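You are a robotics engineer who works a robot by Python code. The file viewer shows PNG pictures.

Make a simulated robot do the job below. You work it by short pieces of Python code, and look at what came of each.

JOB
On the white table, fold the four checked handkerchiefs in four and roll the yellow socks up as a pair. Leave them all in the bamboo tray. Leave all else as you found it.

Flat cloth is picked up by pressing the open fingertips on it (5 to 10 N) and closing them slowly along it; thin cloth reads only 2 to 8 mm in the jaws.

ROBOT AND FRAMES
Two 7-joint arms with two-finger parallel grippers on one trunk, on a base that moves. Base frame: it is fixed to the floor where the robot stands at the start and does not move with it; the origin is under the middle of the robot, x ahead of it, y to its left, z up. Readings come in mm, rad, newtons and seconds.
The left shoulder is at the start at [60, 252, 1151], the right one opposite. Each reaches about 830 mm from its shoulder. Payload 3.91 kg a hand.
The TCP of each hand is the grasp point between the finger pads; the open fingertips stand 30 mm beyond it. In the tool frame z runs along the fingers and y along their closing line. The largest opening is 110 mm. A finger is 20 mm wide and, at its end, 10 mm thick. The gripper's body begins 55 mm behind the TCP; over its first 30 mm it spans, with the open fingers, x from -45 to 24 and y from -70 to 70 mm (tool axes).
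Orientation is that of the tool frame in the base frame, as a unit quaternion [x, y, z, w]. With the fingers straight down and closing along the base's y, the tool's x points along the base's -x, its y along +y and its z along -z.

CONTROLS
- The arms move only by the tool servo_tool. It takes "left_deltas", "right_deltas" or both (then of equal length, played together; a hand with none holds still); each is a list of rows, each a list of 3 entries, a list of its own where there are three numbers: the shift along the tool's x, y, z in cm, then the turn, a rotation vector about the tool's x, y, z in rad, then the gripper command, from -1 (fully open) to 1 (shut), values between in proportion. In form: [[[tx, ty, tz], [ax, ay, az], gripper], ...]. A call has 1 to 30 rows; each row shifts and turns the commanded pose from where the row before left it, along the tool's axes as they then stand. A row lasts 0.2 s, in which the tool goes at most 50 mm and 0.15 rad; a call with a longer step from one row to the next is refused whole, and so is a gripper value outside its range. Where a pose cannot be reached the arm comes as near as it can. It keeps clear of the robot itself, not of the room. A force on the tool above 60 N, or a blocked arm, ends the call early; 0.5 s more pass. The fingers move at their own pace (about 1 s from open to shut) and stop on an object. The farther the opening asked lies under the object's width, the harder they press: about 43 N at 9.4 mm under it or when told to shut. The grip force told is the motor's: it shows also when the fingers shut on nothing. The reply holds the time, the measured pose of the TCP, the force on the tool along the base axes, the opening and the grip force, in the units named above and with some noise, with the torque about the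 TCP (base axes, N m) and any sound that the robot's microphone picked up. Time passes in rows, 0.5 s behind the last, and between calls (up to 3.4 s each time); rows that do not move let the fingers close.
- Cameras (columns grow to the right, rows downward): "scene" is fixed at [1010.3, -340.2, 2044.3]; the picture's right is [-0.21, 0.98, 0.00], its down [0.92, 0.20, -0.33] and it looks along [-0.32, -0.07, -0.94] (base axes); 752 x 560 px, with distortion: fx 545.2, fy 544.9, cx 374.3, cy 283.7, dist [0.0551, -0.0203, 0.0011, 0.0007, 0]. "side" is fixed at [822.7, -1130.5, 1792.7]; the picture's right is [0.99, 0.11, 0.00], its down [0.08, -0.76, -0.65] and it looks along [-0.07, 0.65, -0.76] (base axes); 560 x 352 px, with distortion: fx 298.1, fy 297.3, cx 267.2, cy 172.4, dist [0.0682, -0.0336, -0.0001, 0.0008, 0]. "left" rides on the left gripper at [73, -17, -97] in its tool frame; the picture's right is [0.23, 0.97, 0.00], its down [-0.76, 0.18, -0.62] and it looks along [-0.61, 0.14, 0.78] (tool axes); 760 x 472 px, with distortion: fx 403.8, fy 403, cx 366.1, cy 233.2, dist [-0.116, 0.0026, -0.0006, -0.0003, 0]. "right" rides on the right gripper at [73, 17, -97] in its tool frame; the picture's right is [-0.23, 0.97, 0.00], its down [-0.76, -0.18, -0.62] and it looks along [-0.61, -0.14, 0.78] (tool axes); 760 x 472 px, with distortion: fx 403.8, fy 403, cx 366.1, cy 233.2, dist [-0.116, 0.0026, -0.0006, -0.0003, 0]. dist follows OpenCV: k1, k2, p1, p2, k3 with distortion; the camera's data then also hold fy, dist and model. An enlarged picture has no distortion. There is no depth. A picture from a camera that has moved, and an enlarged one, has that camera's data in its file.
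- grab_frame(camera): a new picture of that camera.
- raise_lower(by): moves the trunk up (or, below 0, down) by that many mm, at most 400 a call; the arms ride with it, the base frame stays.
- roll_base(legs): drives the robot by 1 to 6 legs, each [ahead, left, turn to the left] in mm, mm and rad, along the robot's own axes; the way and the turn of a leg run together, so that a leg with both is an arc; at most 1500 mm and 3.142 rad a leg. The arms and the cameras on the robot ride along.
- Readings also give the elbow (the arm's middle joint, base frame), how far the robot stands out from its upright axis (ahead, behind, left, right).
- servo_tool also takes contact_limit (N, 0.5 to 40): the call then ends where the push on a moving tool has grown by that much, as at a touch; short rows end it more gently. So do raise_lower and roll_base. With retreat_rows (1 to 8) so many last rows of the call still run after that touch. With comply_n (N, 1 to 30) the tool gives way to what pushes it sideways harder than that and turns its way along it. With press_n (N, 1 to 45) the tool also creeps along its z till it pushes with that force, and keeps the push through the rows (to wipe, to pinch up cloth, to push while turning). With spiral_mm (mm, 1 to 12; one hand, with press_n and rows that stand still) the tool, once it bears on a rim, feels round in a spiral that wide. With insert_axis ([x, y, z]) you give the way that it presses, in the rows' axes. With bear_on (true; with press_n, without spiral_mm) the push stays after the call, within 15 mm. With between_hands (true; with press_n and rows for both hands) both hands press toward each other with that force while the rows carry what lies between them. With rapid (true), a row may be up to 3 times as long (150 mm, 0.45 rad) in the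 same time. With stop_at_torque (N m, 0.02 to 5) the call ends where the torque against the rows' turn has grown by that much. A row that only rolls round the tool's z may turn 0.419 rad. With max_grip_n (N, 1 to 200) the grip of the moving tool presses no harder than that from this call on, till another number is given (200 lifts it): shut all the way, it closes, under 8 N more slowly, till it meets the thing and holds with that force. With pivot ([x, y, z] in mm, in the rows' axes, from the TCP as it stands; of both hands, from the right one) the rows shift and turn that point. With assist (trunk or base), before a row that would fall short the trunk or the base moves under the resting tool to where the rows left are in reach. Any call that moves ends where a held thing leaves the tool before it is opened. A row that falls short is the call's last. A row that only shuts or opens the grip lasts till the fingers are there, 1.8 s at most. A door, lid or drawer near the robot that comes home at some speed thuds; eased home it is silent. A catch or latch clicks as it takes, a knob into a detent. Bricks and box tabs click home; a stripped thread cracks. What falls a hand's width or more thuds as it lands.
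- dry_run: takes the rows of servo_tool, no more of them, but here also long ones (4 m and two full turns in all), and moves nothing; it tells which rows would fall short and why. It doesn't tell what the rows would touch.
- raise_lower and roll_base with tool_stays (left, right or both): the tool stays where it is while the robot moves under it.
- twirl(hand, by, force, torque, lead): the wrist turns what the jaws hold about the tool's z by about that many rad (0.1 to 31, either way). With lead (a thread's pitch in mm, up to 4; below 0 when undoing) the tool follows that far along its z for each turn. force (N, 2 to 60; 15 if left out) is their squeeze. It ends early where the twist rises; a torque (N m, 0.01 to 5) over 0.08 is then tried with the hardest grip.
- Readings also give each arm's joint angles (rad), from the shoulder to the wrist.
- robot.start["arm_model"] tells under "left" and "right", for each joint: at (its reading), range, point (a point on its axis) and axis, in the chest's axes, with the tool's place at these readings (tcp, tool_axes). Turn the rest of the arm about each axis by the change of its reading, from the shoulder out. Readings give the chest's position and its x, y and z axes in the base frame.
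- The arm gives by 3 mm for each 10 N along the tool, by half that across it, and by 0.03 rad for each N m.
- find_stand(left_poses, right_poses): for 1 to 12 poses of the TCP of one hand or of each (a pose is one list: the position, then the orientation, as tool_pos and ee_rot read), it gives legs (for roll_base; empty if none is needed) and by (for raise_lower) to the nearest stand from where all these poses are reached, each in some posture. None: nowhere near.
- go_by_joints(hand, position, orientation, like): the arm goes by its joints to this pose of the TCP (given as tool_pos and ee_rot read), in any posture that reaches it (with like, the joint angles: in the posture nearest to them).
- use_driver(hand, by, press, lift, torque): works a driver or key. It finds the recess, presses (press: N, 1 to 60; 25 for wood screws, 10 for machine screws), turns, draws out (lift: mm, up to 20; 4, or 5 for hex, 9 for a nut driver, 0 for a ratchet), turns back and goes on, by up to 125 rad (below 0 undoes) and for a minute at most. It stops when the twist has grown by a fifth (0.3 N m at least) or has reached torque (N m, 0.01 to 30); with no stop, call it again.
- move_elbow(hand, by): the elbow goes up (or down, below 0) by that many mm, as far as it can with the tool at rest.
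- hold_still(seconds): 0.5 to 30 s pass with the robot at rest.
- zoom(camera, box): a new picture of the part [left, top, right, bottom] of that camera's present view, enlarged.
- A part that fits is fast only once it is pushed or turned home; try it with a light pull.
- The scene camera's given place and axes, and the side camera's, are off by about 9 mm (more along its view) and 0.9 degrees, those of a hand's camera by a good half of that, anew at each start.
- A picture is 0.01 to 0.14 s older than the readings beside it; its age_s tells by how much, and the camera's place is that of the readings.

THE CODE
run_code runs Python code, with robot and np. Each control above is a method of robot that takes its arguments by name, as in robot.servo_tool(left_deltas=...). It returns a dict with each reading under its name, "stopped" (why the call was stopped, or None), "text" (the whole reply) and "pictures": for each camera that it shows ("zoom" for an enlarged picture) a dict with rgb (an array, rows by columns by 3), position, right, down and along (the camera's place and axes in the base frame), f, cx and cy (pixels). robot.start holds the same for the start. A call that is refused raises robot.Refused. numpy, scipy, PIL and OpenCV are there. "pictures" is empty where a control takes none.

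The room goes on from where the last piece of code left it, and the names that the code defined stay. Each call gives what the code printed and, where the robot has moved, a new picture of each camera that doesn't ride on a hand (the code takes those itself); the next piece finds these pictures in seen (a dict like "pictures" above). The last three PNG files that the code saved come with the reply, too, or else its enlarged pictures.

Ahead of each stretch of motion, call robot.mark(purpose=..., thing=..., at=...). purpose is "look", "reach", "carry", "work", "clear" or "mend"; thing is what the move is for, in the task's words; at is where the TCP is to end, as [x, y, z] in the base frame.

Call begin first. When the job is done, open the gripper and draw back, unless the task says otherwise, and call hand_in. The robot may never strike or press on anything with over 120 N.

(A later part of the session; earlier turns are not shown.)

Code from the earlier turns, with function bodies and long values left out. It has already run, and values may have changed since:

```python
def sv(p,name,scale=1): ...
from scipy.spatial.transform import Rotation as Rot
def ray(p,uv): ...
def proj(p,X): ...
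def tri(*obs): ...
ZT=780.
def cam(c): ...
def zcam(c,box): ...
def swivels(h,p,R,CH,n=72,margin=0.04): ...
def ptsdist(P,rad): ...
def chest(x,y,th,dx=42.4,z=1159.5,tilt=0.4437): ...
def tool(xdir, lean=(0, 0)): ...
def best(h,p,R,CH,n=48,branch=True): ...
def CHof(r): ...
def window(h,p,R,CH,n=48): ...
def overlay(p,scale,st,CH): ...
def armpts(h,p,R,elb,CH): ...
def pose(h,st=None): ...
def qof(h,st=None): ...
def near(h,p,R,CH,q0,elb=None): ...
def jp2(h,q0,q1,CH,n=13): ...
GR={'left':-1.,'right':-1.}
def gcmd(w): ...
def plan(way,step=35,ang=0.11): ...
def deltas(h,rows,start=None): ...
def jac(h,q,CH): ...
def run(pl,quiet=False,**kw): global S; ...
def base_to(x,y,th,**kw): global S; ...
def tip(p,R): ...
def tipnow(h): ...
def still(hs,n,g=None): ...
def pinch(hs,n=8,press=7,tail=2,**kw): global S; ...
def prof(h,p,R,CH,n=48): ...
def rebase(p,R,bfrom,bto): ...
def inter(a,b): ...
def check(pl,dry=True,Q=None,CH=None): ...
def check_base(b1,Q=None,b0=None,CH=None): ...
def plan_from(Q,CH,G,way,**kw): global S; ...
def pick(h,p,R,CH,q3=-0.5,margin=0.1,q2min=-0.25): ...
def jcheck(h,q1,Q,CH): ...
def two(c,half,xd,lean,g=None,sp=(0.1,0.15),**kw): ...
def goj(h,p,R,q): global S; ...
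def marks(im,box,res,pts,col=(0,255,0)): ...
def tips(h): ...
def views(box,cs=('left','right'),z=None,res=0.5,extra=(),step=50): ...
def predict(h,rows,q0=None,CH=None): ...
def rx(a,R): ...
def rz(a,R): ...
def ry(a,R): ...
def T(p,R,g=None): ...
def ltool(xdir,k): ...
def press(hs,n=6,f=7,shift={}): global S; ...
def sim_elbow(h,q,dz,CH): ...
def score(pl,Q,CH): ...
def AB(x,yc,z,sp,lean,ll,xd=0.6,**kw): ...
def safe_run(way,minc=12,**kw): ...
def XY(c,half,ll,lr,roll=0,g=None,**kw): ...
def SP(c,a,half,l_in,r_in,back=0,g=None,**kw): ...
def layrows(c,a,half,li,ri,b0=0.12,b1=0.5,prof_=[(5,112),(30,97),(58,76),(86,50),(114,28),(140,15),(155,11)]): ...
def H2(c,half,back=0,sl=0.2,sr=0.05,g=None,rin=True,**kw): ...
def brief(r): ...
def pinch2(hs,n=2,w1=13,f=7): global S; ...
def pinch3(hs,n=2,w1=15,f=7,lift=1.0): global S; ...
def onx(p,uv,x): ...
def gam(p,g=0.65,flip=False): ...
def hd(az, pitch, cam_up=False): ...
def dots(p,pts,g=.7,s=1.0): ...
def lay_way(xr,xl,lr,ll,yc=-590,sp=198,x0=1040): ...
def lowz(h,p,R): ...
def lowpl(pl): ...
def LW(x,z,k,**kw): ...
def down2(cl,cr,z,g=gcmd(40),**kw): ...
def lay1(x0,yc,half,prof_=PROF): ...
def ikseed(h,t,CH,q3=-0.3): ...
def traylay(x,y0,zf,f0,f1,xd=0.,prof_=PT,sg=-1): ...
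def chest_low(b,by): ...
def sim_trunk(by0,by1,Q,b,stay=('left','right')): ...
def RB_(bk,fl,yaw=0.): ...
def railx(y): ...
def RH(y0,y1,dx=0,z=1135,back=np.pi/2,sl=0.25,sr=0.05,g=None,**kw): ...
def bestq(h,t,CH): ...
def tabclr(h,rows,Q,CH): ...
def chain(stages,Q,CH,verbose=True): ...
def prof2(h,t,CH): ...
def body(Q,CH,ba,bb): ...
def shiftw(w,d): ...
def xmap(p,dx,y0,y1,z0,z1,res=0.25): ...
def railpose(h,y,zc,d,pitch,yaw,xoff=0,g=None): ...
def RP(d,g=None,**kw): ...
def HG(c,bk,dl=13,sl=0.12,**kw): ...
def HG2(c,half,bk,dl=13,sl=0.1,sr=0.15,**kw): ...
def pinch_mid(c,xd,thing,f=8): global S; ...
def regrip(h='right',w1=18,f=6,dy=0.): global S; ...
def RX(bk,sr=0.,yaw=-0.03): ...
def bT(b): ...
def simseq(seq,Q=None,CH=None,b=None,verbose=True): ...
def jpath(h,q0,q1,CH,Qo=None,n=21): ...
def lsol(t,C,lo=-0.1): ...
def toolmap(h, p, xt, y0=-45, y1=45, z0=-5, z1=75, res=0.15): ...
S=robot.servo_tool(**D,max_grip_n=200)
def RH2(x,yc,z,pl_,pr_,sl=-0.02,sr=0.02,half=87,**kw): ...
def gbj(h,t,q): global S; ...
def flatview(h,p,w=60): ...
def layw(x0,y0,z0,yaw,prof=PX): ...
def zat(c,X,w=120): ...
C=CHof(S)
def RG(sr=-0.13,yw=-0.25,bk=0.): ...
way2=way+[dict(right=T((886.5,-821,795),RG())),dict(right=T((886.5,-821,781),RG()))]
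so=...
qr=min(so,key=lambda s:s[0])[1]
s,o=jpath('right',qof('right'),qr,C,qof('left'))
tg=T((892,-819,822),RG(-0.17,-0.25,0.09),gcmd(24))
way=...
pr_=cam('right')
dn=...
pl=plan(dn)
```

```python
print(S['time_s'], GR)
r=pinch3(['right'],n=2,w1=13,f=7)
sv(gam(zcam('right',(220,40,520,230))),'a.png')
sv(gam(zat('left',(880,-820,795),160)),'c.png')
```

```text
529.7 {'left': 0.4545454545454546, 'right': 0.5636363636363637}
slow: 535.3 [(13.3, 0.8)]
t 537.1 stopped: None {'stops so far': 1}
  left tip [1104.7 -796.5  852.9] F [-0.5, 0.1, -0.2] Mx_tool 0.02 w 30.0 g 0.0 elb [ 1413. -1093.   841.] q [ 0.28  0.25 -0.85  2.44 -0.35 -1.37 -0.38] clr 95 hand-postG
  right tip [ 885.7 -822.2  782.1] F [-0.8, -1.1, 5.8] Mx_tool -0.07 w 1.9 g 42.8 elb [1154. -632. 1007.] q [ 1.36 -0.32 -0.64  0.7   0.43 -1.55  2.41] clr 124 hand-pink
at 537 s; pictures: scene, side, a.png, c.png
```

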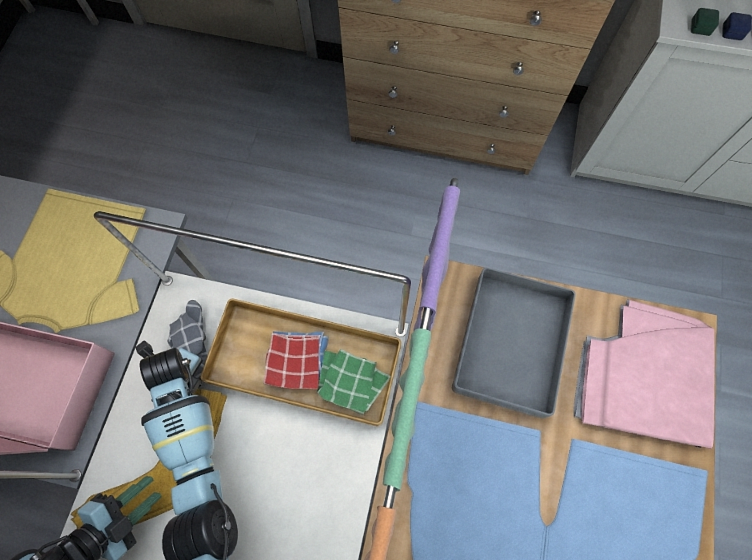

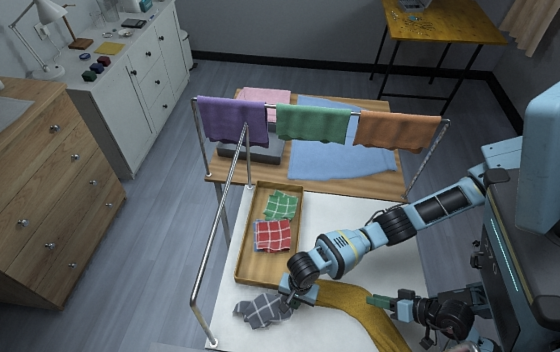

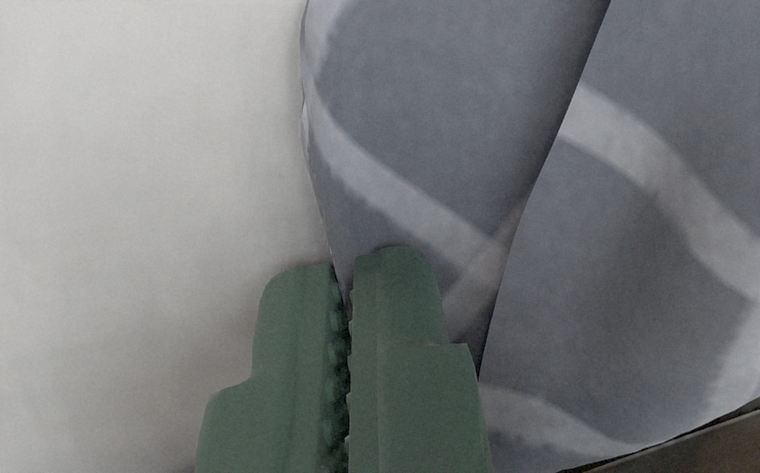

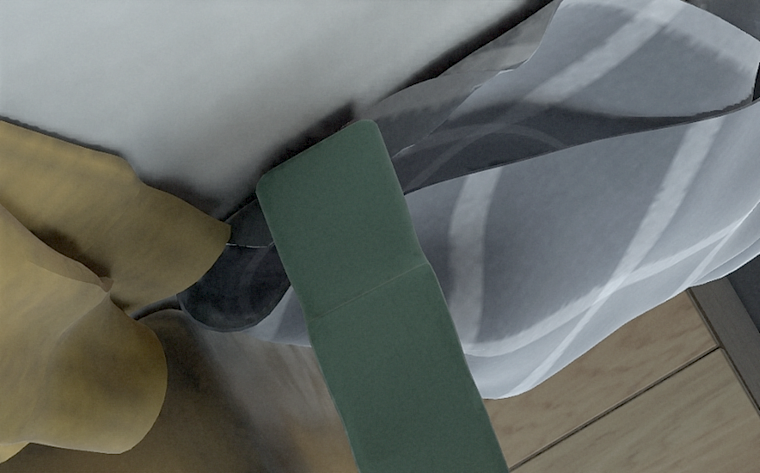

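```python
lift=[dict(right=T((884,-824,805),RG(-0.15,-0.25,0.06)),step=9),dict(right=T((870,-826,880),RG(-0.2,-0.22,0.3)),step=20),dict(right=T((850,-815,1000),RX(0.75,-0.25,-0.1)),step=28),dict(right=T((850,-770,1135),RX(1.15,-0.22,0.0)),step=30)]
bw=(1610,-760,3.045)
Q,C,bb=simseq([('lift',lift),('base',bw),('over',[dict(right=T((1000,-610,1125),RX(1.05,-0.15,0.0)))])])
print(Q)
pl=plan(lift); check(pl)
```

```text
lift     | r clr 107 elbow-towel tab 141 err 0 q6min -1.66 q4 0.77-1.86 end q3 -0.77 q5 0.15 q7 2.32 | apart 82 n 17
base [1610.   -760.      3.04] {'left': '94 hand-postG tip [1246. -766.  852.]', 'right': '75 elbow-towel tip [ 993. -731. 1135.]'}
over     | r clr 0 elbow-postW tab 166 err 0 q6min -1.62 q4 1.90-1.99 end q3 -0.59 q5 0.38 q7 2.20 | apart 202 n 4
{'left': array([ 0.28,  0.25, -0.85,  2.44, -0.35, -1.37, -0.38]), 'right': array([ 1.38,  0.28, -0.59,  1.99,  0.38, -1.62,  2.2 ])}
right 17 rows; min clear 107 elbow-towel @16; max err 0; end q [ 1.43  0.05 -0.77  1.86  0.15 -1.54  2.32] elb [1132. -512. 1013.]
  arms apart 82 @0
dry: every row is in reach
at 537 s; pictures: scene, side
```

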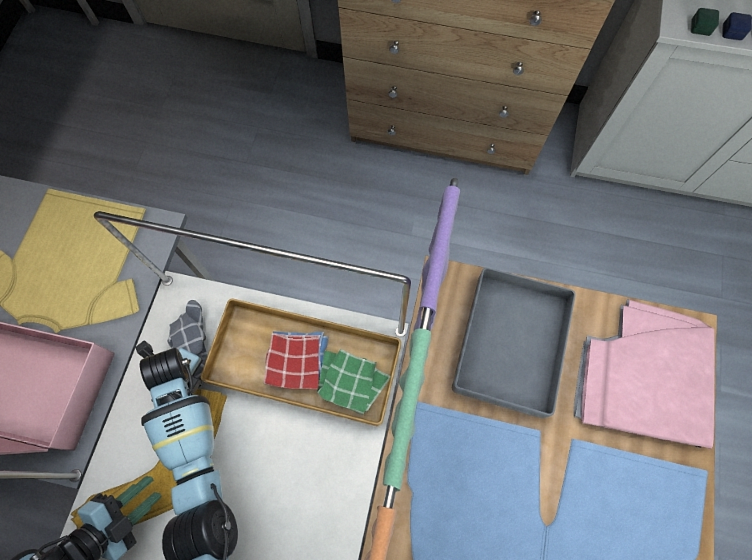

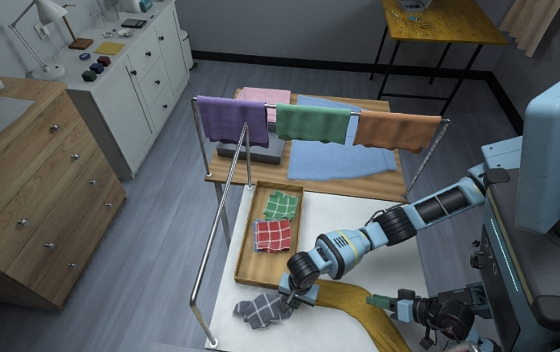

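```python
robot.mark(purpose='carry',thing='grey checked handkerchief',at=[float(v) for v in lift[-1]['right'][0]])
r=safe_run(lift,minc=30)
zs=zcam('side',(220,200,340,330)); sv(gam(zs),'a.png',1.6)
zl=cam('left'); sv(gam(zl),'b.png')
zc=zcam('scene',(110,290,260,420)); sv(gam(zc),'c.png')
```

```text
clear/err {'right': (107, 0)}
t 541.0 stopped: None {'stops so far': 1}
  left tip [1104.6 -796.5  852.6] F [-0.4, 0.2, -0.3] Mx_tool 0.00 w 30.0 g 0.0 elb [ 1414. -1093.   842.] q [ 0.28  0.26 -0.85  2.44 -0.35 -1.36 -0.37] clr 94 hand-postG
  right tip [ 850.  -770.6 1132.6] F [-0.1, -0.5, 0.3] Mx_tool -0.00 w 1.9 g 42.5 elb [1132. -513. 1013.] q [ 1.43  0.05 -0.78  1.85  0.14 -1.54  2.33] clr 108 elbow-towel
at 542 s; pictures: scene, side, a.png, b.png, c.png
```

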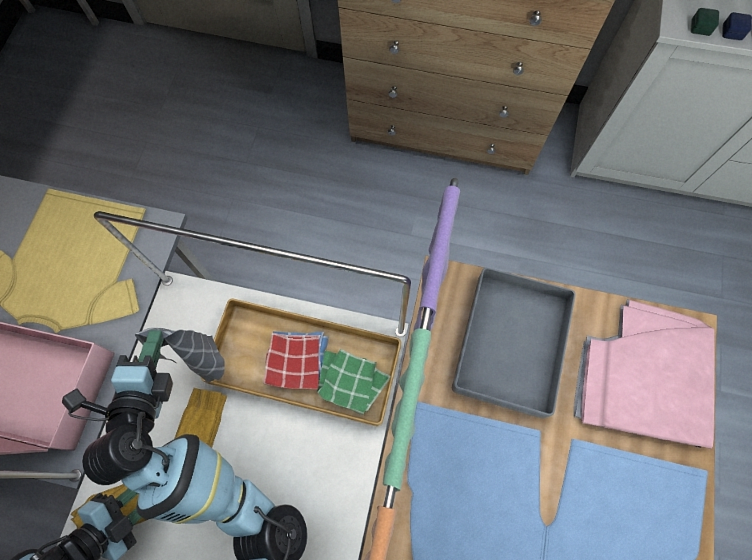

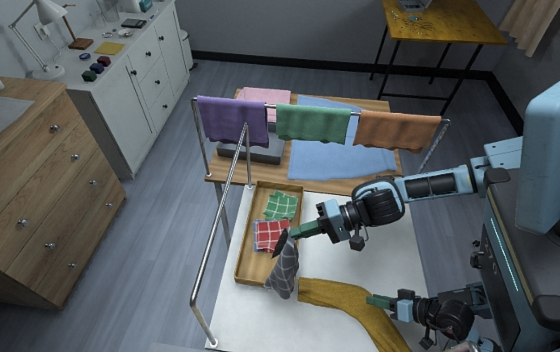

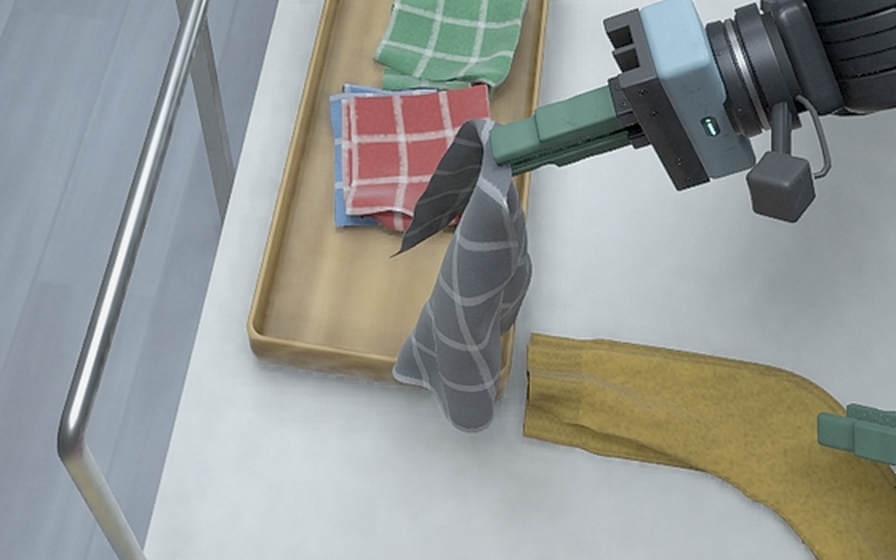

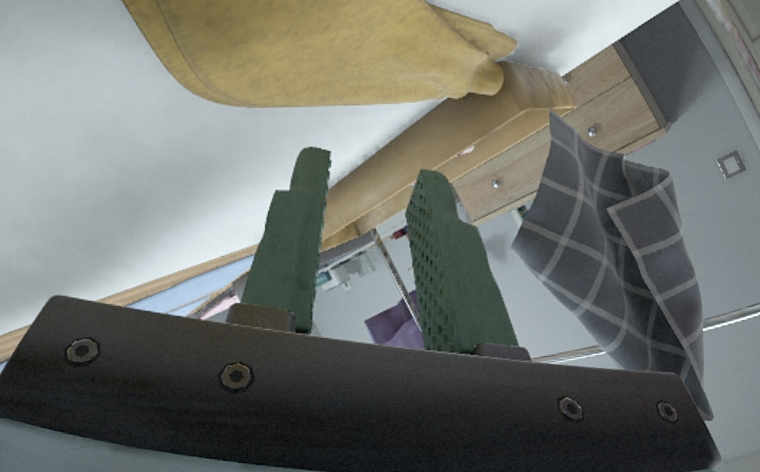

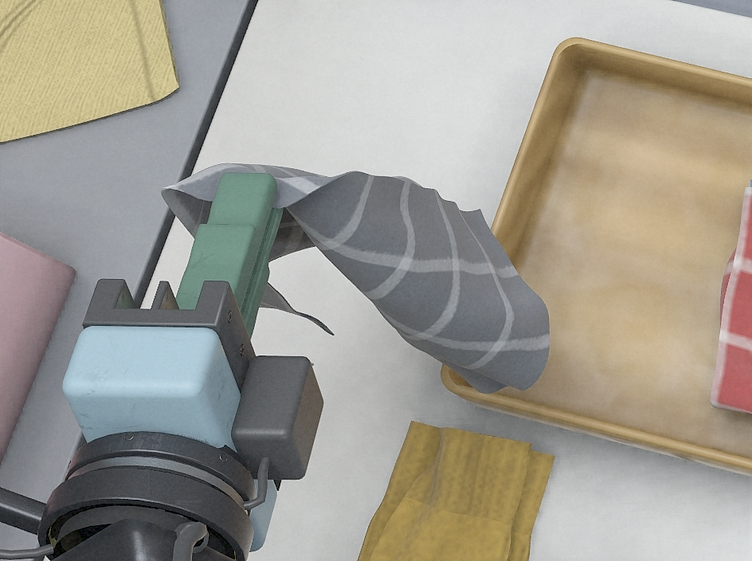

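```python
zl=zcam('left',(430,90,760,440)); 
sv(np.rot90(gam(zl,.55),2).copy(),'a.png',1.3)
zs=zcam('side',(250,220,320,305)); sv(gam(zs,.55),'b.png',2)
zr=cam('right'); sv(gam(zr,.55),'c.png')
pl_=cam('left')
for uv in [(552,113),(512,245),(608,208),(668,175)]:
    o,v=ray(pl_,uv); v=v[0]
    P3=[o+v*(x-o[0])/v[0] for x in (790,820,850,880,910)]
    print(uv,[(p.round().tolist(),(np.array(proj(zs,p)).ravel()*2).round().tolist()) for p in P3])
```

```text
(552, 113) [([790.0, -772.0, 827.0], [410.0, 507.0]), ([820.0, -781.0, 831.0], [484.0, 534.0]), ([850.0, -789.0, 835.0], [561.0, 561.0]), ([880.0, -798.0, 838.0], [639.0, 589.0]), ([910.0, -806.0, 842.0], [719.0, 617.0])]
(512, 245) [([790.0, -663.0, 930.0], [442.0, 129.0]), ([820.0, -679.0, 926.0], [515.0, 179.0]), ([850.0, -696.0, 922.0], [590.0, 230.0]), ([880.0, -712.0, 919.0], [666.0, 283.0]), ([910.0, -728.0, 915.0], [744.0, 336.0])]
(608, 208) [([790.0, -774.0, 934.0], [410.0, 399.0]), ([820.0, -783.0, 931.0], [492.0, 435.0]), ([850.0, -791.0, 927.0], [574.0, 471.0]), ([880.0, -799.0, 923.0], [656.0, 508.0]), ([910.0, -808.0, 919.0], [740.0, 546.0])]
(668, 175) [([790.0, -835.0, 930.0], [391.0, 574.0]), ([820.0, -839.0, 926.0], [476.0, 599.0]), ([850.0, -843.0, 923.0], [562.0, 625.0]), ([880.0, -847.0, 919.0], [649.0, 651.0]), ([910.0, -851.0, 916.0], [736.0, 676.0])]
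at 545 s; pictures: a.png, b.png, c.png
```

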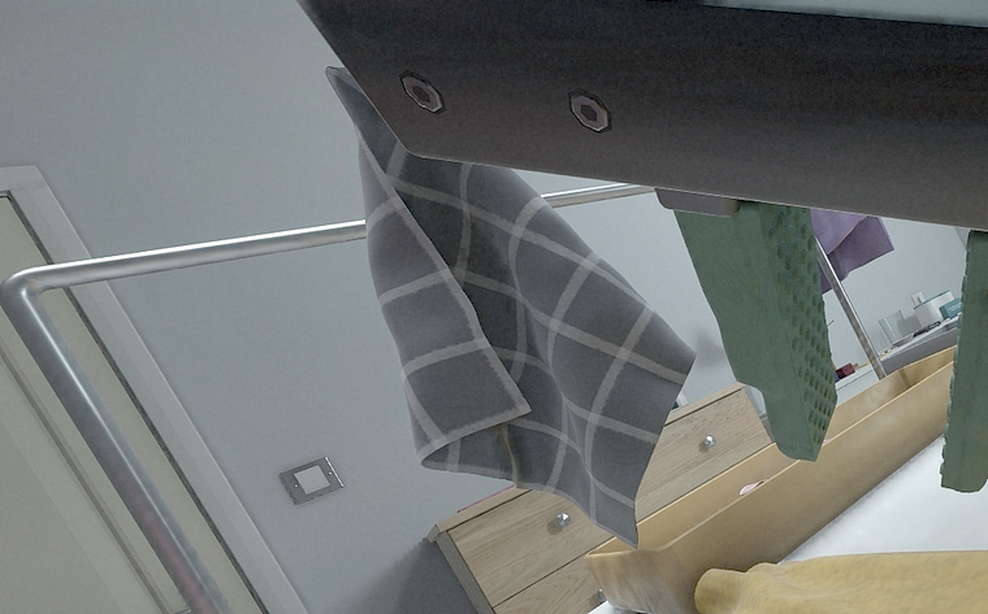

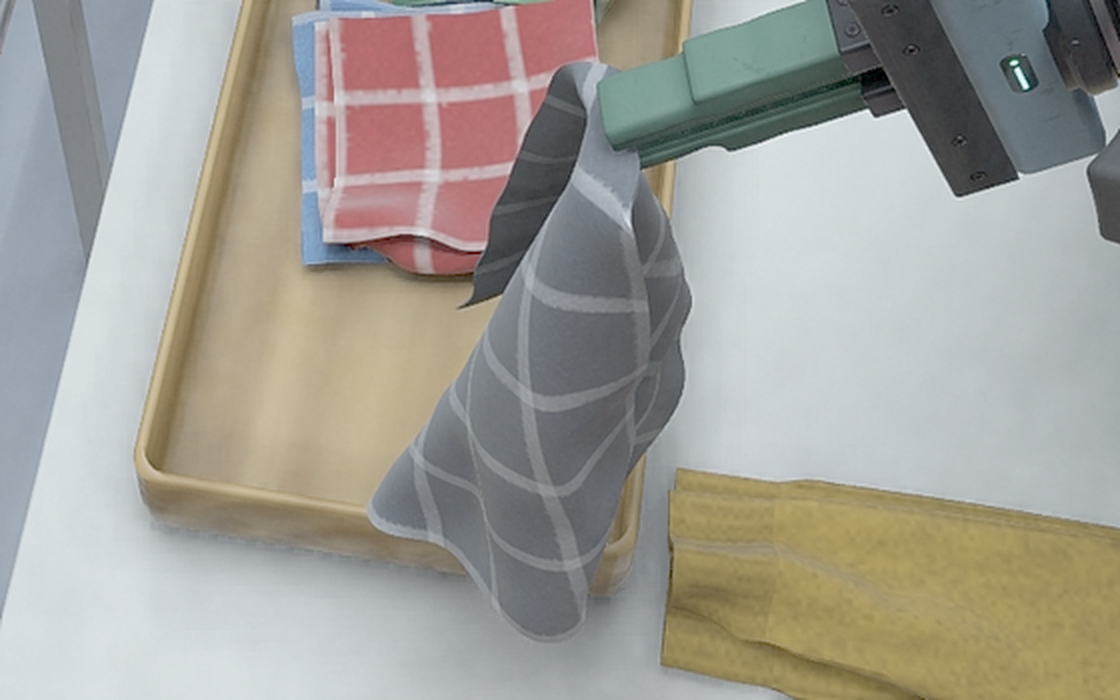

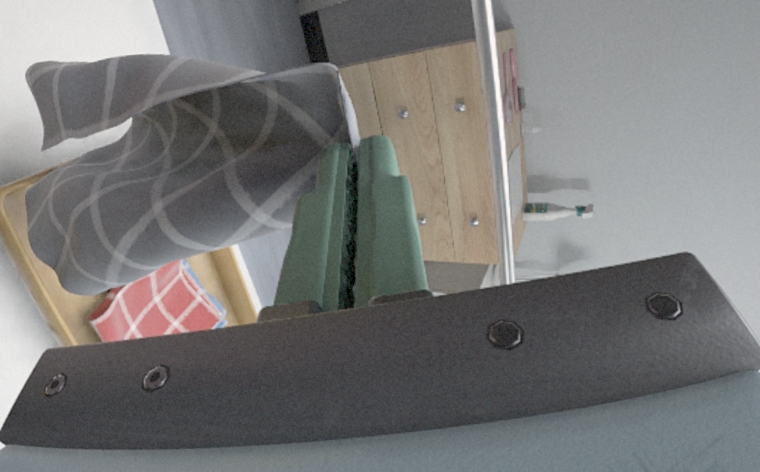

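```python
pr_=cam('right'); pl_=cam('left')
zc=zcam('scene',(130,315,240,400))
zr=zcam('right',(0,30,260,310)); 
sv(gam(zc,.55),'a.png',1.4); sv(gam(zr,.5),'b.png',1.5)
Cc,e=tri((pl_,(608,208)),(pr_,(43,149))); print('C',Cc.round(),e, np.array(proj(zc,Cc)).ravel()*1.4,np.array(proj(zs,Cc)).ravel()*2)
o,v=ray(zs,(458/2,308/2)); v=v[0]; tp=tipnow('right')
for t in np.arange(900,1040,15):
    X=o+v*t; print(X.round(),round(np.linalg.norm(X-tp)),(np.array(proj(zc,X)).ravel()*1.4).round(),np.array(proj(pl_,X)).ravel().round(),np.array(proj(pr_,X)).ravel().round())
```

```text
C [ 866. -799.  925.] [4.1, 4.1] [461.32 457.27] [615.87 502.36]
[ 805. -758.  978.] 161 [642. 173.] [611. 259.] [193. 173.]
[ 804. -752.  965.] 175 [689. 193.] [598. 248.] [185. 183.]
[ 804. -746.  951.] 189 [735. 211.] [586. 238.] [177. 191.]
[ 804. -739.  938.] 203 [780. 230.] [573. 228.] [170. 200.]
[ 803. -733.  924.] 217 [825. 248.] [561. 219.] [163. 207.]
[ 803. -727.  910.] 231 [868. 266.] [550. 209.] [157. 214.]
[ 802. -721.  897.] 246 [910. 283.] [538. 200.] [152. 221.]
[ 802. -714.  883.] 260 [951. 300.] [526. 191.] [146. 227.]
[ 802. -708.  869.] 275 [992. 317.] [515. 183.] [141. 233.]
[ 801. -702.  856.] 289 [1032.  333.] [504. 174.] [136. 239.]
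at 545 s; pictures: a.png, b.png
```

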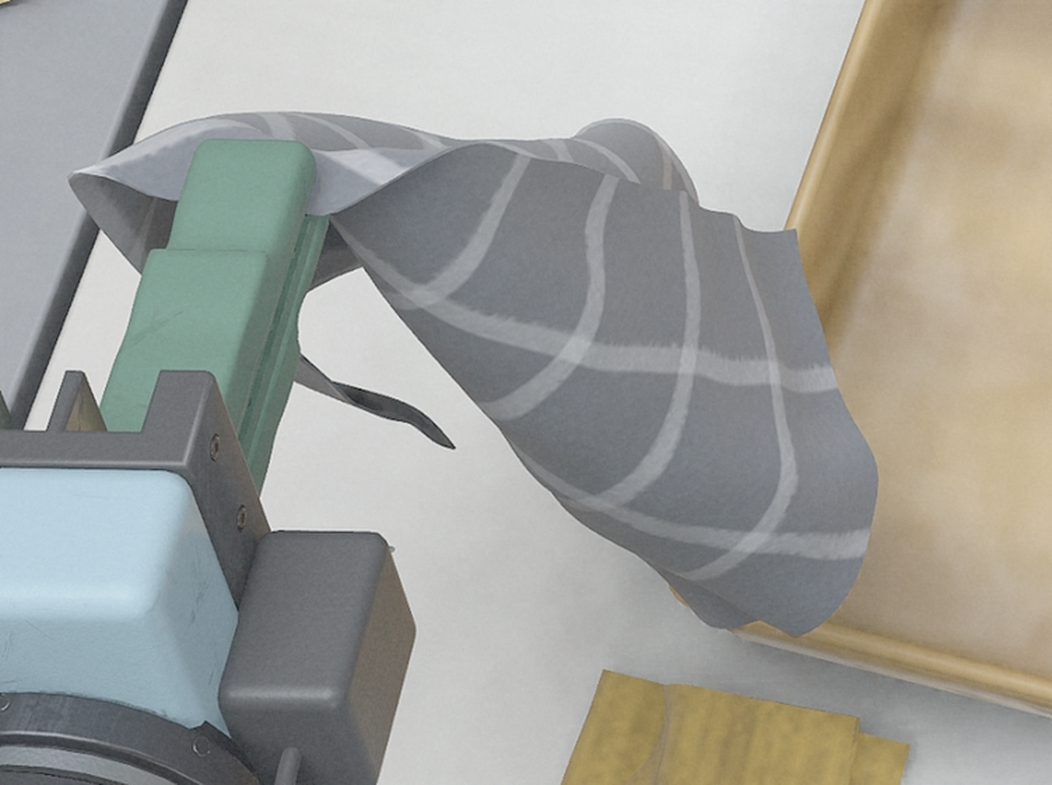

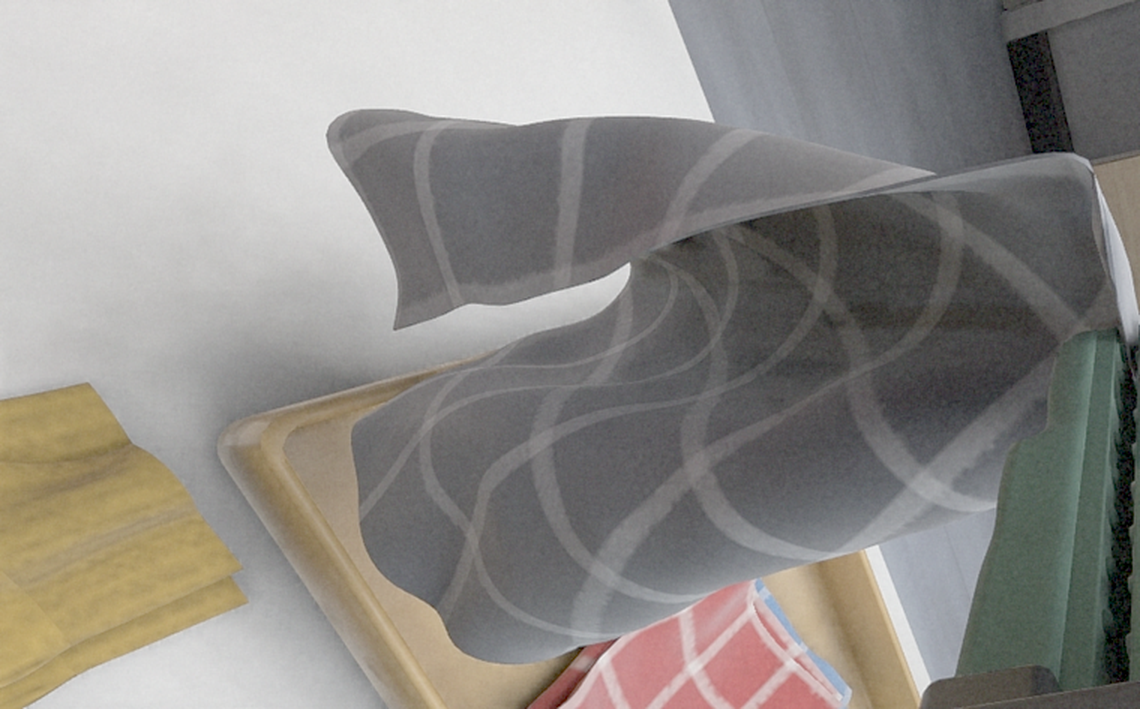

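```python
Cc=np.array([866,-799,925.]); Cc,e=tri((pl_,(608,208)),(pr_,(43,149)),(zc,(454/1.4,447/1.4))); print(Cc.round(1),e)
Ee,e=tri((zr,(335/1.5,150/1.5)),(pl_,(665,178))); print('edge',Ee.round(),e)
dyaw=-0.36; tR=np.array([862,-742,1135.]); tp=tipnow('right')
Rz=Rot.from_euler('z',dyaw).as_matrix(); Cn=tR+Rz@(Cc-tp); print('C new',Cn.round())
az=np.radians(200); RL=hd(az,0.22)
pre=Cn+[0,0,10]-55*RL[:,2]
way=[dict(right=T((856,-756,1135),RX(1.15,-0.22,dyaw/2)),left=T((1020,-760,900),hd(np.radians(178),0.5)@Rot.from_euler('z',-0.6).as_matrix(),gcmd(40))),dict(right=T(tR,RX(1.15,-0.22,dyaw)),left=T(pre,RL,gcmd(46)))]
print(pose('left')[1].round(2)); print(way[0]['left'][1].round(2)); print(RL.round(2))
inn=[dict(left=T(Cn+[0,0,10]+22*RL[:,2],RL))]
Q,C,bb=simseq([('pre',way),('in',inn)]); print(Q)
pl=plan(way); check(pl); print(lowpl(pl))
```

```text
[ 864.8 -800.1  925.3] [4.9, 3.4, 1.8]
edge [ 856. -843.  923.] [2.4, 2.4]
C new [ 865. -775.  928.]
[[ 0.07 -0.7  -0.71]
 [-0.85 -0.42  0.33]
 [-0.53  0.58 -0.62]]
[[ 0.42  0.24 -0.88]
 [ 0.55 -0.83  0.03]
 [-0.72 -0.5  -0.48]]
[[ 0.21  0.34 -0.92]
 [ 0.07 -0.94 -0.33]
 [-0.98  0.   -0.22]]
pre      | l clr 72 elbow-postG tab 1 err 0 q6min -1.60 q4 1.66-2.43 end q3 -0.95 q5 -1.04 q7 1.10 | r clr 108 elbow-towel tab 172 err 0 q6min -1.81 q4 1.83-1.86 end q3 -0.86 q5 -0.14 q7 2.51 | apart 6 n 22
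in       | l clr 39 elbow-postG tab 48 err 0 q6min -1.55 q4 1.50-1.62 end q3 -0.85 q5 -0.94 q7 1.17 | apart 13 n 3
{'left': array([ 0.94, -0.13, -0.85,  1.5 , -0.94, -1.45,  1.17]), 'right': array([ 1.46, -0.03, -0.86,  1.83, -0.14, -1.81,  2.51])}
left 22 rows; min clear 72 elbow-postG @21; max err 0; end q [ 0.85 -0.17 -0.95  1.66 -1.04 -1.6   1.1 ] elb [1245. -940.  884.]
right 22 rows; min clear 108 elbow-towel @0; max err 0; end q [ 1.46 -0.03 -0.86  1.83 -0.14 -1.81  2.51] elb [1127. -541. 1022.]
  arms apart 7 @21
dry: every row is in reach
{'left': 63, 'right': 319}
at 545 s; pictures: scene, side
```

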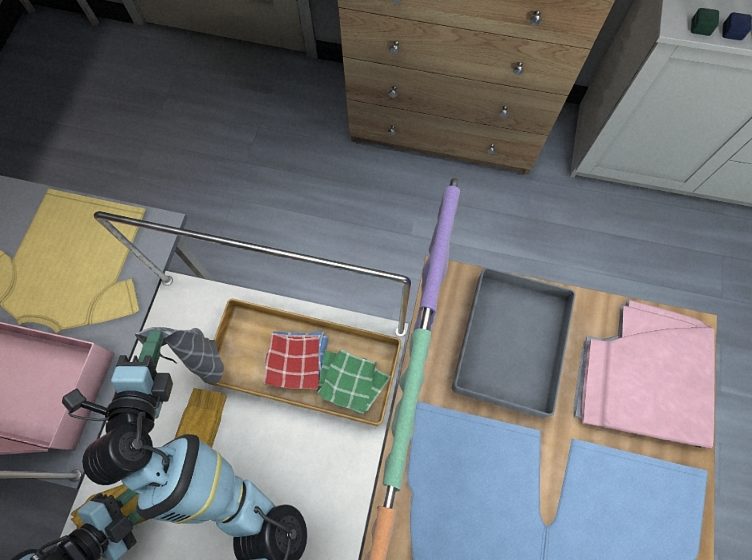

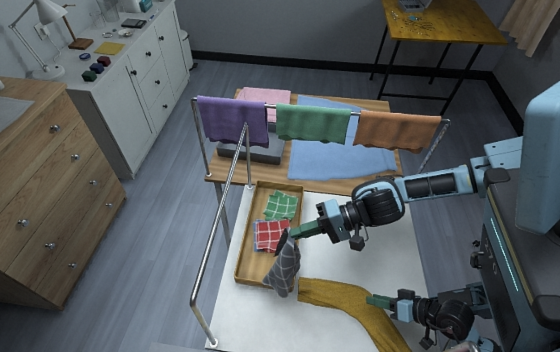

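```python
off=Cc-tp
def clampplan(tR,dyaw,azd,pitch=0.22,bk=1.15):
    Cn=np.array(tR,float)+Rot.from_euler('z',dyaw).as_matrix()@off
    RL=hd(np.radians(azd),pitch); pre=Cn+[0,0,10]-60*RL[:,2]
    return Cn,RL,pre,T(tR,RX(bk,-0.22,dyaw))
for bw,tR,dyaw,azd in [((1610,-770,3.045),(965,-715,1165),-0.36,200),((1610,-770,3.045),(965,-715,1165),-0.45,193),((1600,-780,3.06),(950,-730,1165),-0.4,195),((1600,-780,3.06),(930,-700,1170),-0.4,195)]:
    Cn,RL,pre,tr=clampplan(tR,dyaw,azd); print('==',bw,tR,dyaw,azd,Cn.round())
    mid=dict(left=T((1150,-745,930),hd(np.radians(172),0.5)@Rot.from_euler('z',0.6).as_matrix(),gcmd(40)),right=T((985,-730,1150),RX(1.15,-0.22,dyaw/2)))
    Q,C,bb=simseq([('base',bw),('pre',[mid,dict(left=T(pre,RL,gcmd(46)),right=tr)]),('in',[dict(left=T(Cn+[0,0,10]+22*RL[:,2],RL))])])
```

```text
== (1610, -770, 3.045) (965, -715, 1165) -0.36 200 [ 968. -748.  958.]
base [1610.   -770.      3.04] {'left': '94 hand-postG tip [1246. -776.  852.]', 'right': '85 elbow-towel tip [ 992. -741. 1132.]'}
pre      | l clr 189 elbow-postG tab 66 err 0 q6min -1.59 q4 1.58-2.41 end q3 -0.88 q5 -1.01 q7 1.06 | r clr 87 elbow-towel tab 175 err 0 q6min -1.71 q4 1.67-1.85 end q3 -0.80 q5 -0.06 q7 2.47 | apart 1 n 14
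in       | l clr 150 fore-postG tab 70 err 0 q6min -1.53 q4 1.39-1.52 end q3 -0.77 q5 -0.92 q7 1.14 | apart 11 n 3
== (1610, -770, 3.045) (965, -715, 1165) -0.45 193 [ 966. -748.  958.]
base [1610.   -770.      3.04] {'left': '94 hand-postG tip [1246. -776.  852.]', 'right': '85 elbow-towel tip [ 992. -741. 1132.]'}
pre      | l clr 190 hand-postG tab 83 err 0 q6min -1.48 q4 1.70-2.41 end q3 -0.81 q5 -0.98 q7 0.94 | r clr 88 elbow-towel tab 176 err 0 q6min -1.76 q4 1.61-1.84 end q3 -0.82 q5 -0.13 q7 2.52 | apart 11 n 13
in       | l clr 144 fore-postG tab 61 err 0 q6min -1.39 q4 1.48-1.64 end q3 -0.71 q5 -0.89 q7 1.03 | apart 19 n 3
== (1600, -780, 3.06) (950, -730, 1165) -0.4 195 [ 952. -763.  958.]
base [1600.   -780.      3.06] {'left': '94 hand-postG tip [1236. -792.  852.]', 'right': '99 elbow-towel tip [ 982. -760. 1132.]'}
pre      | l clr 175 fore-postG tab 80 err 0 q6min -1.51 q4 1.66-2.41 end q3 -0.83 q5 -0.98 q7 0.98 | r clr 100 elbow-towel tab 174 err 0 q6min -1.73 q4 1.63-1.87 end q3 -0.81 q5 -0.10 q7 2.50 | apart 9 n 13
in       | l clr 128 fore-postG tab 60 err 0 q6min -1.41 q4 1.43-1.59 end q3 -0.73 q5 -0.89 q7 1.06 | apart 19 n 3
== (1600, -780, 3.06) (930, -700, 1170) -0.4 195 [ 932. -733.  963.]
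base [1600.   -780.      3.06] {'left': '94 hand-postG tip [1236. -792.  852.]', 'right': '99 elbow-towel tip [ 982. -760. 1132.]'}
pre      | l clr 167 elbow-postG tab 62 err 0 q6min -1.51 q4 1.50-2.41 end q3 -0.86 q5 -0.93 q7 1.06 | r clr 100 elbow-towel tab 174 err 0 q6min -1.69 q4 1.61-1.87 end q3 -0.76 q5 -0.06 q7 2.46 | apart 5 n 13
in       | l clr 134 fore-postG tab 85 err 0 q6min -1.43 q4 1.25-1.43 end q3 -0.77 q5 -0.86 q7 1.15 | apart 16 n 3
at 545 s; pictures: none, as the robot has not moved
```

```python
for bw,tR,dyaw,azd in [((1610,-770,3.045),(965,-770,1170),-0.42,193),((1610,-770,3.045),(950,-790,1170),-0.45,193),((1610,-760,3.045),(950,-790,1170),-0.45,196)]:
    Cn,RL,pre,tr=clampplan(tR,dyaw,azd); print('==',bw,tR,dyaw,azd,Cn.round())
    mid=dict(left=T((1150,-775,930),hd(np.radians(172),0.5)@Rot.from_euler('z',0.6).as_matrix(),gcmd(40)),right=T((975,-765,1152),RX(1.15,-0.22,dyaw/2)))
    Q,C,bb=simseq([('base',bw),('pre',[mid,dict(left=T(pre,RL,gcmd(46)),right=tr)]),('in',[dict(left=T(Cn+[0,0,10]+22*RL[:,2],RL))])])
    sp=[dict(left=T((985,-815,1010),hd(np.radians(175),0.5)@Rot.from_euler('z',0.6).as_matrix()),right=T((975,-700,1130),RX(1.0,-0.25,-0.25))),H2((1000,-690,1060),(0,100),back=0.7,sl=.2,sr=-0.25),H2((1050,-590,1045),(0,102),back=0.55,sl=.15,sr=-0.2)]
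    Q,C,bb=simseq([('spread',sp)],Q,C,bb); print(Q)
```

```text
== (1610, -770, 3.045) (965, -770, 1170) -0.42 193 [ 966. -803.  963.]
base [1610.   -770.      3.04] {'left': '94 hand-postG tip [1246. -776.  852.]', 'right': '85 elbow-towel tip [ 992. -741. 1132.]'}
pre      | l clr 147 hand-postG tab 79 err 0 q6min -1.45 q4 1.88-2.43 end q3 -0.68 q5 -0.96 q7 0.81 | r clr 92 elbow-towel tab 178 err 0 q6min -1.73 q4 1.49-1.82 end q3 -0.85 q5 -0.15 q7 2.55 | apart 22 n 13
in       | l clr 125 fore-postG tab 69 err 0 q6min -1.30 q4 1.64-1.81 end q3 -0.57 q5 -0.87 q7 0.88 | apart 30 n 3
spread   | l clr 16 fore-postG tab 47 err 0 q6min -1.95 q4 1.68-1.98 end q3 -0.85 q5 0.52 q7 -0.48 | r clr -29 elbow-postW tab 151 err 0 q6min -1.94 q4 1.53-1.89 end q3 -0.26 q5 0.80 q7 2.00 | apart 54 n 21
{'left': array([ 1.53, -0.01, -0.85,  1.68,  0.52, -1.95, -0.48]), 'right': array([ 1.26,  0.43, -0.26,  1.89,  0.8 , -1.94,  2.  ])}
== (1610, -770, 3.045) (950, -790, 1170) -0.45 193 [ 951. -823.  963.]
base [1610.   -770.      3.04] {'left': '94 hand-postG tip [1246. -776.  852.]', 'right': '85 elbow-towel tip [ 992. -741. 1132.]'}
pre      | l clr 129 hand-postG tab 78 err 0 q6min -1.45 q4 1.88-2.43 end q3 -0.61 q5 -0.93 q7 0.76 | r clr 93 elbow-towel tab 178 err 0 q6min -1.69 q4 1.33-1.82 end q3 -0.86 q5 -0.18 q7 2.59 | apart 27 n 13
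in       | l clr 109 fore-postG tab 48 err 0 q6min -1.24 q4 1.63-1.80 end q3 -0.50 q5 -0.84 q7 0.84 | apart 37 n 3
spread   | l clr 19 fore-postG tab 46 err 0 q6min -1.95 q4 1.68-1.98 end q3 -0.85 q5 0.52 q7 -0.48 | r clr -29 elbow-postW tab 151 err 0 q6min -1.94 q4 1.40-1.89 end q3 -0.26 q5 0.80 q7 2.00 | apart 57 n 21
{'left': array([ 1.53, -0.01, -0.85,  1.68,  0.52, -1.95, -0.48]), 'right': array([ 1.26,  0.43, -0.26,  1.89,  0.8 , -1.94,  2.  ])}
== (1610, -760, 3.045) (950, -790, 1170) -0.45 196 [ 951. -823.  963.]
base [1610.   -760.      3.04] {'left': '94 hand-postG tip [1246. -766.  852.]', 'right': '75 elbow-towel tip [ 992. -731. 1132.]'}
pre      | l clr 136 hand-postG tab 79 err 0 q6min -1.43 q4 1.86-2.43 end q3 -0.61 q5 -0.97 q7 0.79 | r clr 84 elbow-towel tab 178 err 0 q6min -1.68 q4 1.30-1.82 end q3 -0.87 q5 -0.18 q7 2.60 | apart 24 n 14
in       | l clr 116 fore-postG tab 49 err 0 q6min -1.27 q4 1.62-1.79 end q3 -0.50 q5 -0.88 q7 0.87 | apart 35 n 3
spread   | l clr 19 fore-postG tab 46 err 0 q6min -1.95 q4 1.69-2.00 end q3 -0.85 q5 0.54 q7 -0.47 | r clr -34 elbow-postW tab 149 err 0 q6min -1.95 q4 1.37-1.89 end q3 -0.27 q5 0.78 q7 2.01 | apart 55 n 21
{'left': array([ 1.54,  0.02, -0.85,  1.71,  0.54, -1.95, -0.47]), 'right': array([ 1.27,  0.41, -0.27,  1.89,  0.78, -1.95,  2.01])}
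at 545 s; pictures: none, as the robot has not moved
```

```python
bz=(1715,-735,3.07)
tR,dyaw,azd=(1072,-752,1170),-0.40,194
Cn,RL,pre,tr=clampplan(tR,dyaw,azd)
mid=dict(left=T((1255,-757,930),hd(np.radians(173),0.5)@Rot.from_euler('z',0.6).as_matrix(),gcmd(40)),right=T((1083,-740,1152),RX(1.15,-0.22,dyaw/2)))
Q,C,bb=simseq([('base',bz),('pre',[mid,dict(left=T(pre,RL,gcmd(46)),right=tr)]),('in',[dict(left=T(Cn+[0,0,10]+22*RL[:,2],RL))])])
def ZH(x,z,bk,yc=-590,half=102,sl=.15,sr=-0.2,**kw): return H2((x,yc,ZT+z),(0,half),back=bk,sl=sl,sr=sr,**kw)
sp=[dict(left=T((1095,-795,1005),hd(np.radians(176),0.45)@Rot.from_euler('z',0.6).as_matrix()),right=T((1095,-675,1130),RX(1.1,-0.25,-0.25))),ZH(1130,290,1.0,yc=-660,half=95),ZH(1170,250,0.92)]
Q,C,bb=simseq([('spread',sp)],Q,C,bb); print(Q)
p1=[ZH(1160,220,.85),ZH(1120,185,.75),ZH(1070,140,.62),ZH(1020,95,.5),ZH(1003,82,.45)]
p2=[ZH(1030,80,.48),ZH(1070,58,.52),ZH(1105,30,.55),ZH(1128,15,.55)]
Q,C,bb=simseq([('p1',p1),('p2',p2)],Q,C,bb); print(Q)
for z,ln in [(826,-0.19),(782,0)]: print(prof2('right',T((1085,-590,z),tool(0,(ln,0))),C))
```

```text
base [1715.   -735.      3.07] {'left': '94 hand-postG tip [1352. -750.  852.]', 'right': '73 elbow-postW tip [1097. -722. 1132.]'}
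pre      | l clr 200 hand-postG tab 208 err 0 q6min -1.43 q4 1.89-2.43 end q3 -0.68 q5 -0.96 q7 0.80 | r clr 86 elbow-postW tab 239 err 0 q6min -1.74 q4 1.49-1.83 end q3 -0.86 q5 -0.16 q7 2.56 | apart 23 n 13
in       | l clr 154 hand-postG tab 110 err 0 q6min -1.29 q4 1.66-1.82 end q3 -0.57 q5 -0.86 q7 0.87 | apart 30 n 3
spread   | l clr 136 hand-postG tab 115 err 0 q6min -1.85 q4 1.71-2.06 end q3 -0.93 q5 0.08 q7 -0.57 | r clr 29 fore-postW tab 229 err 0 q6min -1.74 q4 1.54-2.23 end q3 -0.34 q5 0.63 q7 2.14 | apart 55 n 20
{'left': array([ 1.3 ,  0.08, -0.93,  2.01,  0.08, -1.85, -0.57]), 'right': array([ 1.  ,  0.6 , -0.34,  2.23,  0.63, -1.53,  2.14])}
p1       | l clr 134 fore-postG tab 153 err 0 q6min -1.80 q4 0.81-1.94 end q3 -0.76 q5 0.45 q7 -0.91 | r clr -19 fore-postW tab 167 err 0 q6min -1.51 q4 1.00-2.15 end q3 -0.55 q5 0.71 q7 1.75 | apart 116 n 8
p2       | l clr 137 fore-postG tab 99 err 0 q6min -1.41 q4 1.05-1.49 end q3 -0.91 q5 0.22 q7 -0.62 | r clr -15 fore-postW tab 102 err 0 q6min -1.36 q4 1.21-1.66 end q3 -0.52 q5 0.62 q7 1.97 | apart 116 n 6
{'left': array([ 1.09,  0.08, -0.91,  1.49,  0.22, -1.41, -0.62]), 'right': array([ 0.9 ,  0.49, -0.52,  1.66,  0.62, -1.27,  1.97])}
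0.0:160(965) -0.1:152(962) -0.2:141(961) -0.3:131(962) -0.4:116(966) -0.5:99(973) -0.7:83(981) -0.8:68(992) -0.9:54(1004) -1.0:42(1019) -1.1:32(1034) -1.3:23(1051) -1.4:16(1069) -1.5:11(1087) -1.7:8(1105)
0.2:158(1012) 0.1:153(1009) -0.0:148(1007) -0.1:142(1006) -0.3:135(1007) -0.4:125(1008) -0.5:115(1012) -0.6:106(1016) -0.8:97(1021) -0.9:89(1028) -1.0:82(1035) -1.1:76(1044) -1.3:71(1052) -1.4:67(1062) -1.5:65(1071) -1.6:63(1081)
at 545 s; pictures: none, as the robot has not moved
```

```python
for bz,sr in [((1715,-790,3.04),-0.05),((1715,-810,3.04),-0.1),((1700,-800,3.02),-0.05)]:
    print('=====',bz,sr)
    tpb=rebase(tp,np.eye(3),S['robot x, y, heading'],bz)[0]; dh=bz[2]-3.077
    tR=tpb+[-24,-28,37]; dyaw=-0.42+dh; azd=193+np.degrees(dh)
    Cn,RL,pre,tr=clampplan(tR,dyaw,azd); print(tR.round(),Cn.round())
    mid=dict(left=T(Cn+[182,28,-33],hd(np.radians(azd-21),0.5)@Rot.from_euler('z',0.6).as_matrix(),gcmd(40)),right=T((tR+tpb)/2,RX(1.15,-0.22,dyaw/2)))
    Q,C,bb=simseq([('base',bz),('pre',[mid,dict(left=T(pre,RL,gcmd(46)),right=tr)]),('in',[dict(left=T(Cn+[0,0,10]+22*RL[:,2],RL))])])
    k=dict(yc=-595,sr=sr)
    sp=[dict(left=T(Cn+[20,0,42],hd(np.radians(174),0.45)@Rot.from_euler('z',0.6).as_matrix()),right=T(tR+[20,80,-40],RX(1.1,-0.2,-0.25))),ZH(1120,290,1.0,yc=-680,half=95,sr=sr),ZH(1160,250,0.9,**k)]
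    p1=[ZH(1150,220,.82,**k),ZH(1115,185,.72,**k),ZH(1070,140,.62,**k),ZH(1020,95,.52,**k),ZH(1003,82,.5,**k)]
    p2=[ZH(1030,80,.5,**k),ZH(1070,58,.52,**k),ZH(1105,30,.55,**k),ZH(1128,15,.55,**k)]
    Q,C,bb=simseq([('spread',sp),('p1',p1),('p2',p2)],Q,C,bb)
    for z,ln in [(782,0)]: print(prof2('right',T((1085,-595,z),tool(0,(ln,0))),C))
```

```text
===== (1715, -790, 3.04) -0.05
[1074. -787. 1170.] [1074. -820.  962.]
base [1715.   -790.      3.04] {'left': '94 hand-postG tip [1351. -795.  852.]', 'right': '103 elbow-towel tip [1097. -758. 1132.]'}
pre      | l clr 163 hand-postG tab 207 err 0 q6min -1.43 q4 1.91-2.43 end q3 -0.67 q5 -0.94 q7 0.77 | r clr 95 hand-postG tab 238 err 0 q6min -1.76 q4 1.48-1.83 end q3 -0.86 q5 -0.17 q7 2.57 | apart 24 n 13
in       | l clr 116 hand-postG tab 109 err 0 q6min -1.27 q4 1.67-1.84 end q3 -0.56 q5 -0.85 q7 0.85 | apart 32 n 3
spread   | l clr 108 hand-postG tab 114 err 0 q6min -1.83 q4 1.73-2.00 end q3 -0.94 q5 0.04 q7 -0.55 | r clr 49 fore-postW tab 235 err 0 q6min -1.76 q4 1.54-2.16 end q3 -0.38 q5 0.56 q7 2.12 | apart 50 n 21
p1       | l clr 126 fore-postG tab 149 err 0 q6min -1.79 q4 0.72-1.79 end q3 -0.76 q5 0.36 q7 -0.85 | r clr 19 fore-towel tab 177 err 0 q6min -1.57 q4 1.01-2.08 end q3 -0.59 q5 0.59 q7 1.78 | apart 95 n 8
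p2       | l clr 129 fore-postG tab 102 err 0 q6min -1.41 q4 0.94-1.38 end q3 -0.91 q5 0.16 q7 -0.59 | r clr 24 fore-postW tab 108 err 0 q6min -1.37 q4 1.20-1.64 end q3 -0.56 q5 0.52 q7 1.99 | apart 95 n 6
0.5:182(1021) 0.3:178(1016) 0.2:175(1012) 0.1:170(1009) -0.0:164(1008) -0.2:159(1007) -0.3:153(1009) -0.4:147(1011) -0.5:141(1015) -0.7:133(1019) -0.8:124(1025) -0.9:117(1032) -1.0:110(1039) -1.2:105(1048) -1.3:100(1057) -1.4:97(1066) -1.5:95(1076) -1.7:94(1085)
===== (1715, -810, 3.04) -0.1
[1074. -807. 1170.] [1074. -840.  962.]
base [1715.   -810.      3.04] {'left': '94 hand-postG tip [1351. -815.  852.]', 'right': '107 elbow-towel tip [1097. -778. 1132.]'}
pre      | l clr 147 hand-postG tab 207 err 0 q6min -1.43 q4 1.91-2.43 end q3 -0.67 q5 -0.94 q7 0.77 | r clr 78 hand-postG tab 238 err 0 q6min -1.76 q4 1.48-1.83 end q3 -0.86 q5 -0.17 q7 2.57 | apart 24 n 13
in       | l clr 96 hand-postG tab 109 err 0 q6min -1.27 q4 1.67-1.84 end q3 -0.56 q5 -0.85 q7 0.85 | apart 32 n 3
spread   | l clr 89 hand-postG tab 114 err 0 q6min -1.82 q4 1.73-1.99 end q3 -0.96 q5 0.03 q7 -0.54 | r clr 52 fore-postW tab 238 err 0 q6min -1.76 q4 1.54-2.13 end q3 -0.30 q5 0.66 q7 2.06 | apart 52 n 21
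p1       | l clr 127 fore-postG tab 156 err 0 q6min -1.77 q4 0.58-1.73 end q3 -0.75 q5 0.35 q7 -0.85 | r clr 17 fore-towel tab 178 err 0 q6min -1.51 q4 0.98-2.05 end q3 -0.56 q5 0.67 q7 1.70 | apart 102 n 8
p2       | l clr 129 fore-postG tab 106 err 0 q6min -1.39 q4 0.85-1.31 end q3 -0.92 q5 0.14 q7 -0.58 | r clr 25 fore-postW tab 109 err 0 q6min -1.34 q4 1.17-1.61 end q3 -0.51 q5 0.61 q7 1.91 | apart 102 n 6
0.5:186(1016) 0.3:182(1012) 0.2:179(1008) 0.1:174(1006) -0.1:169(1004) -0.2:163(1005) -0.3:157(1006) -0.4:151(1009) -0.5:145(1013) -0.7:139(1018) -0.8:130(1025) -0.9:123(1032) -1.1:116(1040) -1.2:111(1049) -1.3:106(1058) -1.4:103(1068) -1.6:101(1078)
===== (1700, -800, 3.02) -0.05
[1060. -784. 1170.] [1059. -817.  962.]
base [1700.   -800.      3.02] {'left': '94 hand-postG tip [1336. -797.  852.]', 'right': '105 elbow-towel tip [1083. -756. 1132.]'}
pre      | l clr 154 hand-postG tab 206 err 0 q6min -1.43 q4 1.91-2.43 end q3 -0.67 q5 -0.94 q7 0.77 | r clr 89 hand-postG tab 215 err 0 q6min -1.76 q4 1.48-1.83 end q3 -0.86 q5 -0.18 q7 2.57 | apart 25 n 13
in       | l clr 113 hand-postG tab 92 err 0 q6min -1.27 q4 1.68-1.84 end q3 -0.56 q5 -0.84 q7 0.85 | apart 32 n 3
spread   | l clr 106 hand-postG tab 105 err 0 q6min -1.88 q4 1.73-2.03 end q3 -0.95 q5 0.01 q7 -0.55 | r clr 50 fore-postW tab 218 err 0 q6min -1.76 q4 1.54-2.19 end q3 -0.36 q5 0.58 q7 2.12 | apart 50 n 21
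p1       | l clr 116 fore-postG tab 130 err 0 q6min -1.83 q4 0.85-1.83 end q3 -0.75 q5 0.32 q7 -0.80 | r clr 19 fore-towel tab 174 err 0 q6min -1.57 q4 1.08-2.11 end q3 -0.59 q5 0.60 q7 1.79 | apart 95 n 8
p2       | l clr 121 fore-postG tab 98 err 0 q6min -1.44 q4 1.04-1.43 end q3 -0.91 q5 0.12 q7 -0.57 | r clr 25 fore-postW tab 107 err 0 q6min -1.38 q4 1.25-1.67 end q3 -0.55 q5 0.53 q7 1.99 | apart 95 n 6
0.3:185(1000) 0.2:181(995) 0.1:176(992) -0.1:170(990) -0.2:163(990) -0.3:156(991) -0.4:149(994) -0.5:138(999) -0.7:127(1004) -0.8:117(1012) -0.9:107(1020) -1.0:99(1030) -1.2:92(1040) -1.3:87(1051) -1.4:82(1063) -1.5:80(1074) -1.7:79(1086)
at 545 s; pictures: none, as the robot has not moved
```

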